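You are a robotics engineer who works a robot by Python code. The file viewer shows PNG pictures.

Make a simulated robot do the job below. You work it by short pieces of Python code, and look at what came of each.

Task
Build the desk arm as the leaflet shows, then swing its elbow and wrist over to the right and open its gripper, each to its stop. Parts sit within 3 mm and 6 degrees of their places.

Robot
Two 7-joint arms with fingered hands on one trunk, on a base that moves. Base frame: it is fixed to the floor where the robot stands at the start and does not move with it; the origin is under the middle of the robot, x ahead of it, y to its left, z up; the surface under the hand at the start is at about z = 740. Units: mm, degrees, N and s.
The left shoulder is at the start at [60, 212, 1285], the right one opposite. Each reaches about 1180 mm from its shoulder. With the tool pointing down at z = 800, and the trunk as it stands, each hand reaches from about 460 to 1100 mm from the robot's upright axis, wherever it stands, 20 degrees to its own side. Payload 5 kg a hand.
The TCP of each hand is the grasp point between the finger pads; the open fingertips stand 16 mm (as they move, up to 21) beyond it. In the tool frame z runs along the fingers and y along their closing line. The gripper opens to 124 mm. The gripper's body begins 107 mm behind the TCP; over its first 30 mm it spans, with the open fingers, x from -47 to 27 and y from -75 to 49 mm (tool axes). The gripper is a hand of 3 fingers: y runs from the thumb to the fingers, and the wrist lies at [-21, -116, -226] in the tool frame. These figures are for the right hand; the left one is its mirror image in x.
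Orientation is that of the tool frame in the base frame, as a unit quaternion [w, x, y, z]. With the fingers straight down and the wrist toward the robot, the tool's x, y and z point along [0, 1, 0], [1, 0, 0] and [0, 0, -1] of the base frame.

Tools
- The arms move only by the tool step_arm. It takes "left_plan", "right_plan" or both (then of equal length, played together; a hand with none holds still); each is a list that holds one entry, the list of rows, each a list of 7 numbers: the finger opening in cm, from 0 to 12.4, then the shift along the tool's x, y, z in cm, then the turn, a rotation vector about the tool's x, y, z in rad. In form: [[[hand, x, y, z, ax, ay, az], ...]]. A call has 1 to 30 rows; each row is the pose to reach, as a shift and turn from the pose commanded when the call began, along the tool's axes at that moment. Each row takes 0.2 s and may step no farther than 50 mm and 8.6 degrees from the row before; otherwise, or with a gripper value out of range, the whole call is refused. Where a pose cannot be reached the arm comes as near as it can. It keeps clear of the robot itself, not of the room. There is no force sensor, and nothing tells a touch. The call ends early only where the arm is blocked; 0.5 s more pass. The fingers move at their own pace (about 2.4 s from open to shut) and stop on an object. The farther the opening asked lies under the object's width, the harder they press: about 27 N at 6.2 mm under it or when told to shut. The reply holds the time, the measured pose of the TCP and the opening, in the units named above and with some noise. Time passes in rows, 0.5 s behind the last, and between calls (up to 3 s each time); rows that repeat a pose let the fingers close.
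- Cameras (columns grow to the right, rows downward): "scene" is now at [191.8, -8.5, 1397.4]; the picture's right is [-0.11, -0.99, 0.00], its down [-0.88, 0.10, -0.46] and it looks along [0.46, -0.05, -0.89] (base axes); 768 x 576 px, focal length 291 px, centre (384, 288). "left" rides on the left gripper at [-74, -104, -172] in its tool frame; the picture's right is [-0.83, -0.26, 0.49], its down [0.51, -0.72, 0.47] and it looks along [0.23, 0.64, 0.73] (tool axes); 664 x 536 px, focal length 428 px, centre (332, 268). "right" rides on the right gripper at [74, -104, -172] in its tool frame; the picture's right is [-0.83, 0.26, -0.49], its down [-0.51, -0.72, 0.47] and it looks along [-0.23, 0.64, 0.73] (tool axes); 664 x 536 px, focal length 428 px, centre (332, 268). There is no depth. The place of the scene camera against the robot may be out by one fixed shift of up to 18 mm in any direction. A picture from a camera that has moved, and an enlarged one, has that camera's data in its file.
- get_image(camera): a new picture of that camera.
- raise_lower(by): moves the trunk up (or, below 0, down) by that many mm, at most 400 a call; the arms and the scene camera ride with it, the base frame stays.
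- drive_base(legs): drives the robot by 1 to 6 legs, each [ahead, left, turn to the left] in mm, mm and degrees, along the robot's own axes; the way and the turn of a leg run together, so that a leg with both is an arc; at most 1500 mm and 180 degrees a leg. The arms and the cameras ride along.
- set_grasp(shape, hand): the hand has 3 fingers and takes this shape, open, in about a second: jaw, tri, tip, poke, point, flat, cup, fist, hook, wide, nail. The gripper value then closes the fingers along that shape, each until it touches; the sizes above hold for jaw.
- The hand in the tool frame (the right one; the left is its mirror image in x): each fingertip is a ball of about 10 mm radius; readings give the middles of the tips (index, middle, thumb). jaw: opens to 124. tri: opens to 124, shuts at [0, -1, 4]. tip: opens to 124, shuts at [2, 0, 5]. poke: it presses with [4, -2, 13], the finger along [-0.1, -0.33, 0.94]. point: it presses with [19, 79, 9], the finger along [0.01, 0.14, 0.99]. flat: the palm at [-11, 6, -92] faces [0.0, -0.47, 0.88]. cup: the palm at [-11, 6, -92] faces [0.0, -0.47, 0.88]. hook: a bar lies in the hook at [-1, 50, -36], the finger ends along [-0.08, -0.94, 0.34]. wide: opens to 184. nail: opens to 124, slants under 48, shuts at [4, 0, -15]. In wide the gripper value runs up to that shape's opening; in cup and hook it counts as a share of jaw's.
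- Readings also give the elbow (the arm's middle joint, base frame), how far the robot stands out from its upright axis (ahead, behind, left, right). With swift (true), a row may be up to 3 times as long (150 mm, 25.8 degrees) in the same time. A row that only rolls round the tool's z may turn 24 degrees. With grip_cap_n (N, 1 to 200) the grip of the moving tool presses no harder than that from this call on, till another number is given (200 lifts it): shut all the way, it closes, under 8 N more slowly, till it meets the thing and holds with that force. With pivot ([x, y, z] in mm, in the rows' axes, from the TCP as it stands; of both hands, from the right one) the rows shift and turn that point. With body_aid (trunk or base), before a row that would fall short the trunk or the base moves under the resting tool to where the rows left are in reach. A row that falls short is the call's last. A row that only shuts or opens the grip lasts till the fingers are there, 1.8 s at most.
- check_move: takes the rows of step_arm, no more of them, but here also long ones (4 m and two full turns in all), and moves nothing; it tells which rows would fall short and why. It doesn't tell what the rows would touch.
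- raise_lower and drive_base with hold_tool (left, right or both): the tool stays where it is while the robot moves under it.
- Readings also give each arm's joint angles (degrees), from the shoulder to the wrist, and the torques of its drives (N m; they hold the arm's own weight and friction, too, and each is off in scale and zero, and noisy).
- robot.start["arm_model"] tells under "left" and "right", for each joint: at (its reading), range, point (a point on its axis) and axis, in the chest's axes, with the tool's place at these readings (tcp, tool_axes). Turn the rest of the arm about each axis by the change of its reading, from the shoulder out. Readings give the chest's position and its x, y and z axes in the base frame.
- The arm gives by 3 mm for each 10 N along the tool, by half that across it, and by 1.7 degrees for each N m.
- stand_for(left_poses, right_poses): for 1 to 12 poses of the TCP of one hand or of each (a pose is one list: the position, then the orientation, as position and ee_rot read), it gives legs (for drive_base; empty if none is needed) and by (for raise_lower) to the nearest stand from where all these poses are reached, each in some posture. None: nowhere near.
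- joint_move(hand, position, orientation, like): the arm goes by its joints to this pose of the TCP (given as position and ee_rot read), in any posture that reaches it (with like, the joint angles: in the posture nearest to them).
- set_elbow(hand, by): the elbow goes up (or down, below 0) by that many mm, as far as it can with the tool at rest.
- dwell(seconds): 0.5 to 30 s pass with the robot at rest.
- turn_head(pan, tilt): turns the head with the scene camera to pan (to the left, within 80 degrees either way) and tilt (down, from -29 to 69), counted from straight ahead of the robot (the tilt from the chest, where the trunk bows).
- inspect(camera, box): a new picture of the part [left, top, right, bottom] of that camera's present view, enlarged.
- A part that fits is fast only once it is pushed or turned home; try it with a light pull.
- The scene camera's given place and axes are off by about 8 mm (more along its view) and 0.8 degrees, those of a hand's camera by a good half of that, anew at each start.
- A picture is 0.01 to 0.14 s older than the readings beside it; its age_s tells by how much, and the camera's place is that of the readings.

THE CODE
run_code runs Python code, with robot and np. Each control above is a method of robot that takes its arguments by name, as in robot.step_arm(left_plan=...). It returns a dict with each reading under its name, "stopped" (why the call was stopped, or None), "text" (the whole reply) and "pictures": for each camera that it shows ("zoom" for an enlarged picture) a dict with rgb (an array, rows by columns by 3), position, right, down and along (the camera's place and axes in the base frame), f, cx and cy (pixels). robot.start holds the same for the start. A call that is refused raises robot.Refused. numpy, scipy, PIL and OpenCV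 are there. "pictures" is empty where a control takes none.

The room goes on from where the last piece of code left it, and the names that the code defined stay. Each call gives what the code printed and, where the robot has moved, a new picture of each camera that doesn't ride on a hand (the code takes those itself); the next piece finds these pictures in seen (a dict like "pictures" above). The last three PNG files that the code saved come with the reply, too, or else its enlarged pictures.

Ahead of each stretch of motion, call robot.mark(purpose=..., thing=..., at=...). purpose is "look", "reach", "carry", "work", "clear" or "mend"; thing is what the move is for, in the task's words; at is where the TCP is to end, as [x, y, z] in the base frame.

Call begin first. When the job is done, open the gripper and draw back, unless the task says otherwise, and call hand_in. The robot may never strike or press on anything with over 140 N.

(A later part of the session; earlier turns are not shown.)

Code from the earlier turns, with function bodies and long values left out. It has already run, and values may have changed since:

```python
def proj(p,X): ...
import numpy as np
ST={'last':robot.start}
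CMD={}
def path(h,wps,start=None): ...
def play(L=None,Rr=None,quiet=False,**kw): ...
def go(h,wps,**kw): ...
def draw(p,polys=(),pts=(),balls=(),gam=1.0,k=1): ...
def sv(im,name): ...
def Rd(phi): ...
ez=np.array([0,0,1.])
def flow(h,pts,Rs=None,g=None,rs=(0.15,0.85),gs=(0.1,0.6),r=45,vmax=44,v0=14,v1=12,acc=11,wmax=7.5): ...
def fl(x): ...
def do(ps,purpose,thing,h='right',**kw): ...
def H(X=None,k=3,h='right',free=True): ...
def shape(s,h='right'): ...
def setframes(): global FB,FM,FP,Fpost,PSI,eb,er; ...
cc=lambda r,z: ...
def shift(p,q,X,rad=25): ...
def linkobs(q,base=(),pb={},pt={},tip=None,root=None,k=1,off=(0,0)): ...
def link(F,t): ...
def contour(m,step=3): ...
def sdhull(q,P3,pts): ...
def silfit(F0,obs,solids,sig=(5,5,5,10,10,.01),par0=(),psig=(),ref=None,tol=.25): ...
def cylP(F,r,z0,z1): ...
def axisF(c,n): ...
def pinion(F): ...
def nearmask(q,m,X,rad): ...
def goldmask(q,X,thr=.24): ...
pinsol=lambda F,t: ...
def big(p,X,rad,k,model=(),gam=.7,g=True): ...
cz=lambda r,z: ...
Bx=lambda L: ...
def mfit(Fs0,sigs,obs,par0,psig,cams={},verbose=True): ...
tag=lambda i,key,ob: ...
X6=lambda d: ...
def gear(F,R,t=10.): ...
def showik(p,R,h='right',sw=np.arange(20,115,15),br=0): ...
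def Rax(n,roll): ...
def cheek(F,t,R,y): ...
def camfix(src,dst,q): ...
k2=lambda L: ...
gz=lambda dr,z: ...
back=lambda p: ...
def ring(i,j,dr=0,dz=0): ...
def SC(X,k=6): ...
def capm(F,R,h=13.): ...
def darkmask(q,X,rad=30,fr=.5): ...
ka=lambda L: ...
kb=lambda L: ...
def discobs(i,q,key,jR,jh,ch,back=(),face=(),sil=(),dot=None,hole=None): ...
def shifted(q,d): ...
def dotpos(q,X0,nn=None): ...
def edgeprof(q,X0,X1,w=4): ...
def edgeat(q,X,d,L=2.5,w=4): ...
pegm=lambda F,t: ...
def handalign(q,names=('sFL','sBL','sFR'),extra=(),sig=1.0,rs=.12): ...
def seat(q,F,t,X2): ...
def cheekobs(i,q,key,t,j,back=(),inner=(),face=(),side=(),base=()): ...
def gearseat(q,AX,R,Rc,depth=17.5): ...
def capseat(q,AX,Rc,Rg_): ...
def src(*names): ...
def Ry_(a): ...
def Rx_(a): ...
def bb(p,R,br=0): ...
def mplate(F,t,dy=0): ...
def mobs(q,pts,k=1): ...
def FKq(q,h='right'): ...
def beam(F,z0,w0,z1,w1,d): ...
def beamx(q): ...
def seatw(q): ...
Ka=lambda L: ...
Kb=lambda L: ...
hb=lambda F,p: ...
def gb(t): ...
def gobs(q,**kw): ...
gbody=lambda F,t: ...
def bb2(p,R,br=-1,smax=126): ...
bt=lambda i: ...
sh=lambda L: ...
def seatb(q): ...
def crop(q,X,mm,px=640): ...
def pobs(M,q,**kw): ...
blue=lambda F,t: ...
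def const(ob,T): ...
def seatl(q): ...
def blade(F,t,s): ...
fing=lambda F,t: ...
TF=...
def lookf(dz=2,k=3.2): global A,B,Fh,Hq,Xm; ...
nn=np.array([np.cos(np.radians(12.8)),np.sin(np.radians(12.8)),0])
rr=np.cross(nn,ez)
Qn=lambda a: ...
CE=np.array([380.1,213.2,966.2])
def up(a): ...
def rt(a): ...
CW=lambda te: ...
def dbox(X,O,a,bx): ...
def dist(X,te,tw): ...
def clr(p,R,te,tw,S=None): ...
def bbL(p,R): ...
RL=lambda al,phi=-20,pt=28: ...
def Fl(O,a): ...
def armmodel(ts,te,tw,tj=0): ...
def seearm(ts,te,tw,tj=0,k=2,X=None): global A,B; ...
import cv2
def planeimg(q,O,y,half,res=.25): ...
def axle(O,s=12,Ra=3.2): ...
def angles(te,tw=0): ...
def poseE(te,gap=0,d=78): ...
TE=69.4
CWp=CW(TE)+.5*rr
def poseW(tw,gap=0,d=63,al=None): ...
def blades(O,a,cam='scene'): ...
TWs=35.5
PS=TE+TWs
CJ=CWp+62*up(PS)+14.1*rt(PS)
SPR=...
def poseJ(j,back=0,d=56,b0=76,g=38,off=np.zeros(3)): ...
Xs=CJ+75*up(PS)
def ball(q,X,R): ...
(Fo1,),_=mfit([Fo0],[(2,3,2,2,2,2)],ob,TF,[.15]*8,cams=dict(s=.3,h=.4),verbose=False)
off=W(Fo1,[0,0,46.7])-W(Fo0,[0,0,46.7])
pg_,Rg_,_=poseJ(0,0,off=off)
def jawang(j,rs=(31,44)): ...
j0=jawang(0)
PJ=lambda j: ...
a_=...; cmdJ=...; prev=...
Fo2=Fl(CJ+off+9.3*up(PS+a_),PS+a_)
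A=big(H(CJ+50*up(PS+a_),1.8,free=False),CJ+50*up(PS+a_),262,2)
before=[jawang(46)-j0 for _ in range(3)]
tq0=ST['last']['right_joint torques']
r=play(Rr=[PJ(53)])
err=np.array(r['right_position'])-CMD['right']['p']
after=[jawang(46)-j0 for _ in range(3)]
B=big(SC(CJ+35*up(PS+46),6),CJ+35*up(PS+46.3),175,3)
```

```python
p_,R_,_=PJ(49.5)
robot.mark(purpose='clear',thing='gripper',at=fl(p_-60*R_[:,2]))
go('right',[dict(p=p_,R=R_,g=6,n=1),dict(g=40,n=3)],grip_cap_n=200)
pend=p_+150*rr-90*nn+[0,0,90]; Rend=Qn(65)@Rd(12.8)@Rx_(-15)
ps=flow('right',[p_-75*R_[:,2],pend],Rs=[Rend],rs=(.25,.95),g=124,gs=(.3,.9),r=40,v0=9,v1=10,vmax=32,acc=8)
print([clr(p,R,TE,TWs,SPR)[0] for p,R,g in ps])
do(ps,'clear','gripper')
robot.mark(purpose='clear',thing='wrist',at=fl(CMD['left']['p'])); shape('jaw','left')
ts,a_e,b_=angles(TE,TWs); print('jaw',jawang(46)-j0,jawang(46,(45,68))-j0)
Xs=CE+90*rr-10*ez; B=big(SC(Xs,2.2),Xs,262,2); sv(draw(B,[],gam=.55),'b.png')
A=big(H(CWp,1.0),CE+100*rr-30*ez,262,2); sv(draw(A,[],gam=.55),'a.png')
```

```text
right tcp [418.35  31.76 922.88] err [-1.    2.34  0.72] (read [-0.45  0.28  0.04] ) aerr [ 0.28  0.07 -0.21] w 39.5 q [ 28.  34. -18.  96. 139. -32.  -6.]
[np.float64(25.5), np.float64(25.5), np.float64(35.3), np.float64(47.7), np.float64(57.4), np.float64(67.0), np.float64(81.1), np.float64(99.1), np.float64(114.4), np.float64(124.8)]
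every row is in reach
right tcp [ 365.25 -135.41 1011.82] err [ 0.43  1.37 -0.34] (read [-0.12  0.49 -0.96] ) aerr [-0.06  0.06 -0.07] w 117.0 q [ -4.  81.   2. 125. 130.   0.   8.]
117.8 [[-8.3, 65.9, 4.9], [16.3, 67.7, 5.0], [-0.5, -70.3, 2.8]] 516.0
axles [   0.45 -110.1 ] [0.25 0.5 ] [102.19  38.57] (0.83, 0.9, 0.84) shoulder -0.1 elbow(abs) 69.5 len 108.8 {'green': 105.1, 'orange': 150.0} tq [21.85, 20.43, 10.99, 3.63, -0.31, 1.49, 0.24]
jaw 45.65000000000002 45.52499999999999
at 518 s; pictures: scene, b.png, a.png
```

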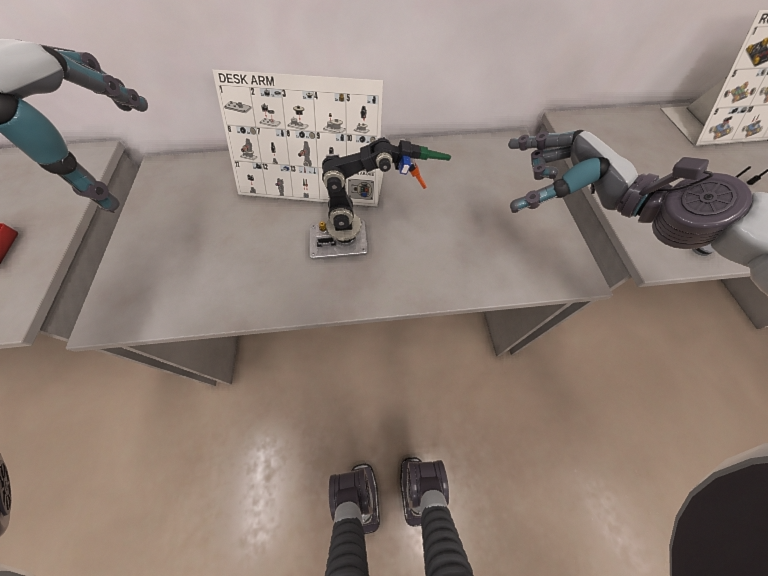

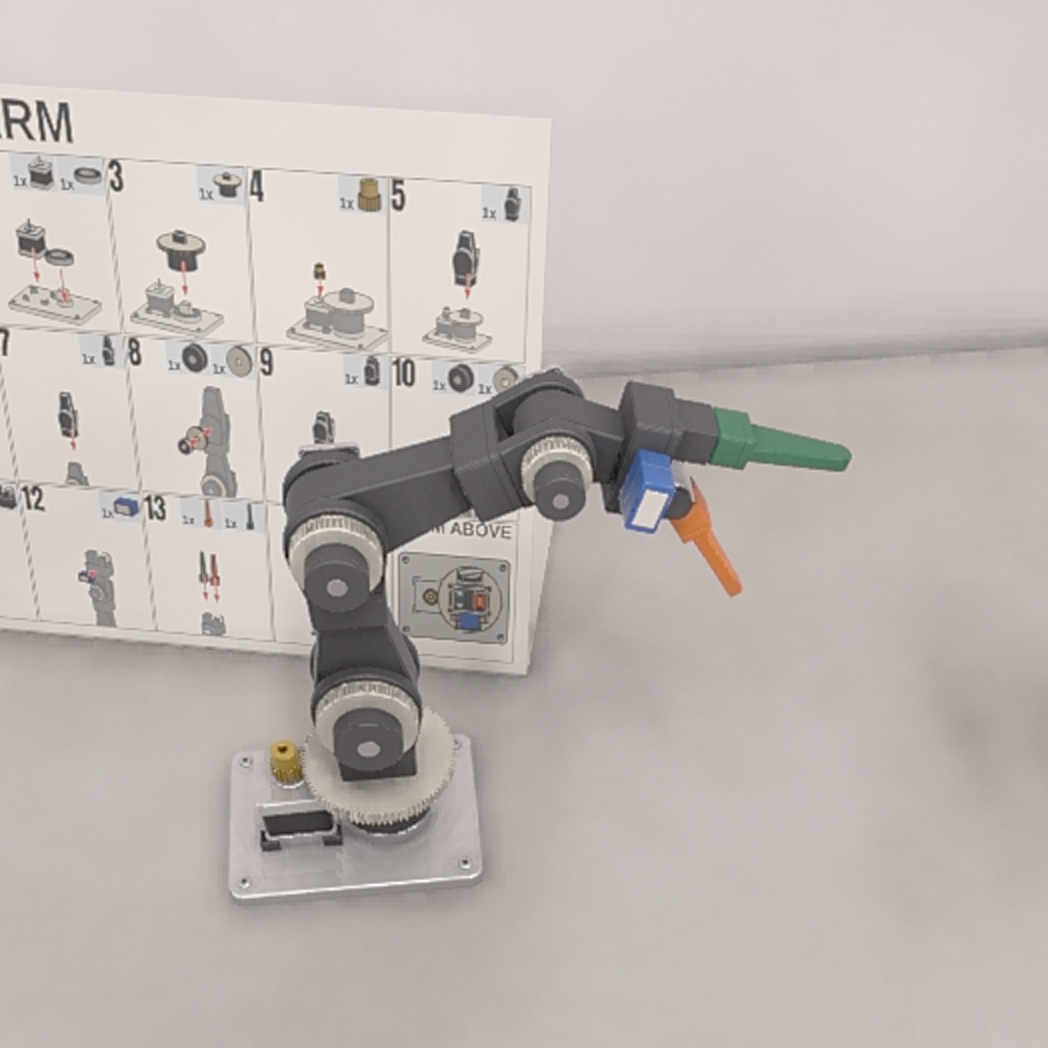

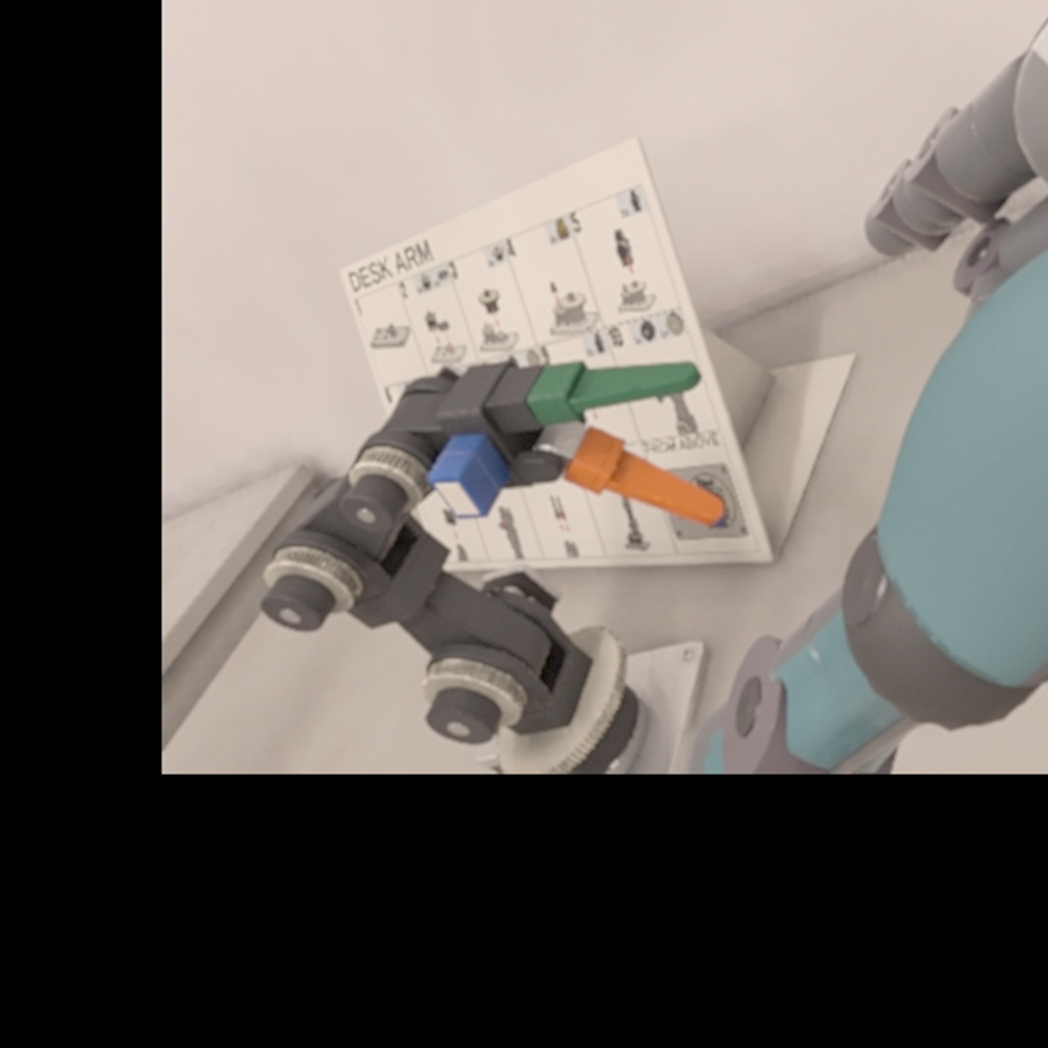

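```python
Xs=np.array([372.,228,785]); B=big(SC(Xs,6),Xs,175,3); sv(draw(B,[],gam=.55),'a.png')
Xs=CWp+62*up(PS); B=big(SC(Xs,4),Xs,262,2); sv(draw(B,[],gam=.55),'b.png')
print('jaw',jawang(46)-j0); angles(TE,TWs)
```

```text
jaw 45.650000000000006
axles [   0.45 -110.1 ] [0.25 0.5 ] [102.19  38.57] (0.83, 0.91, 0.85) shoulder -0.1 elbow(abs) 69.5 len 108.8 {'green': 105.1, 'orange': 150.0} tq [21.85, 20.43, 10.99, 3.63, -0.31, 1.49, 0.24]
at 522 s; pictures: a.png, b.png
```

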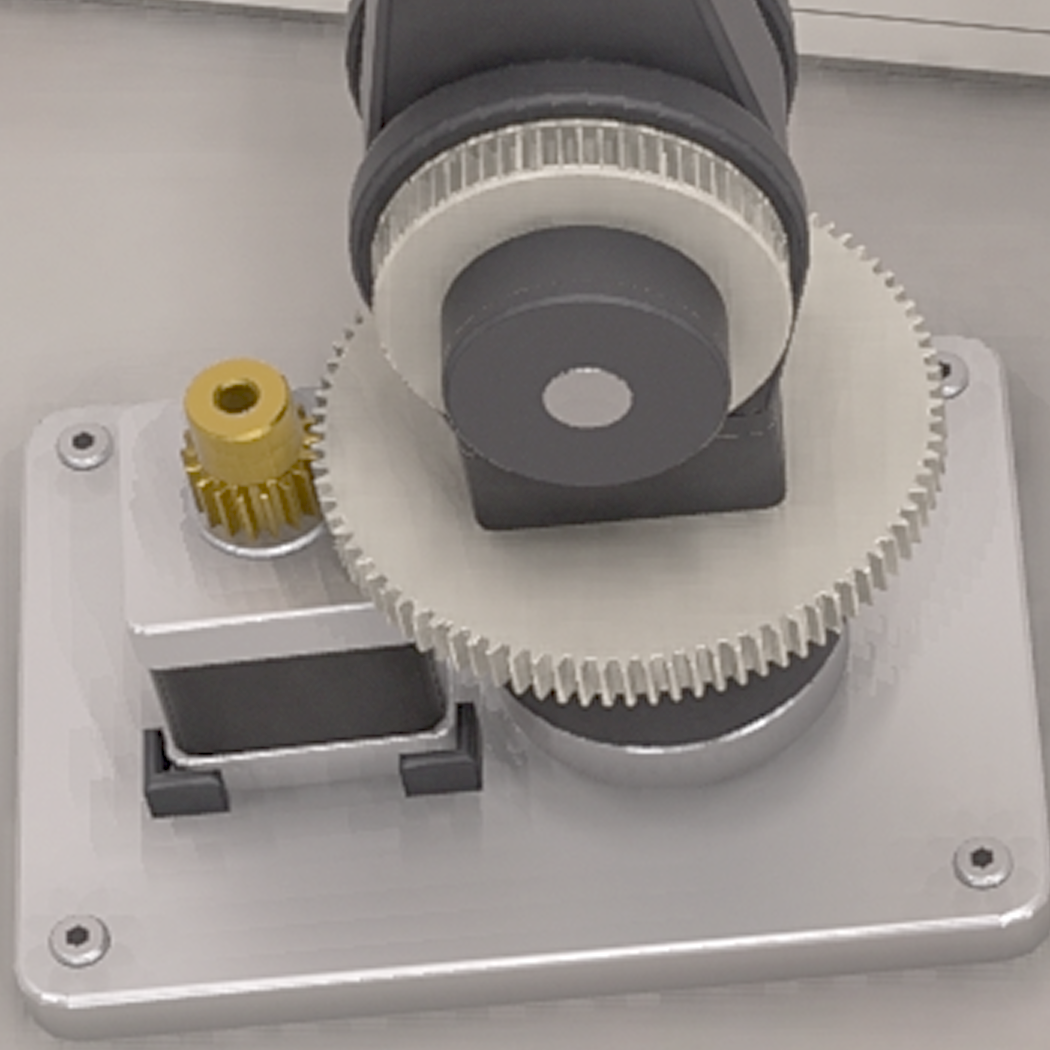

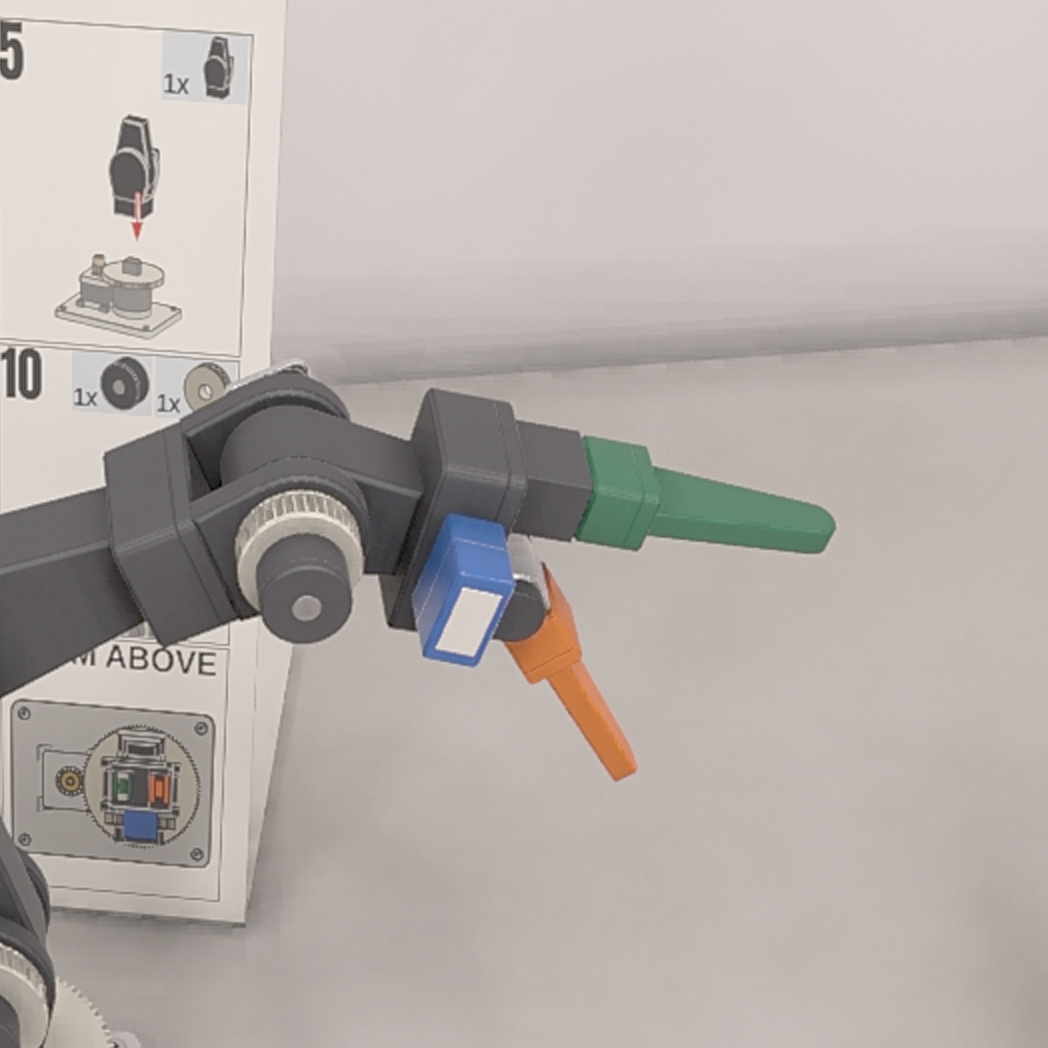

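Request:
hand_in()

```text
Handed in.
```

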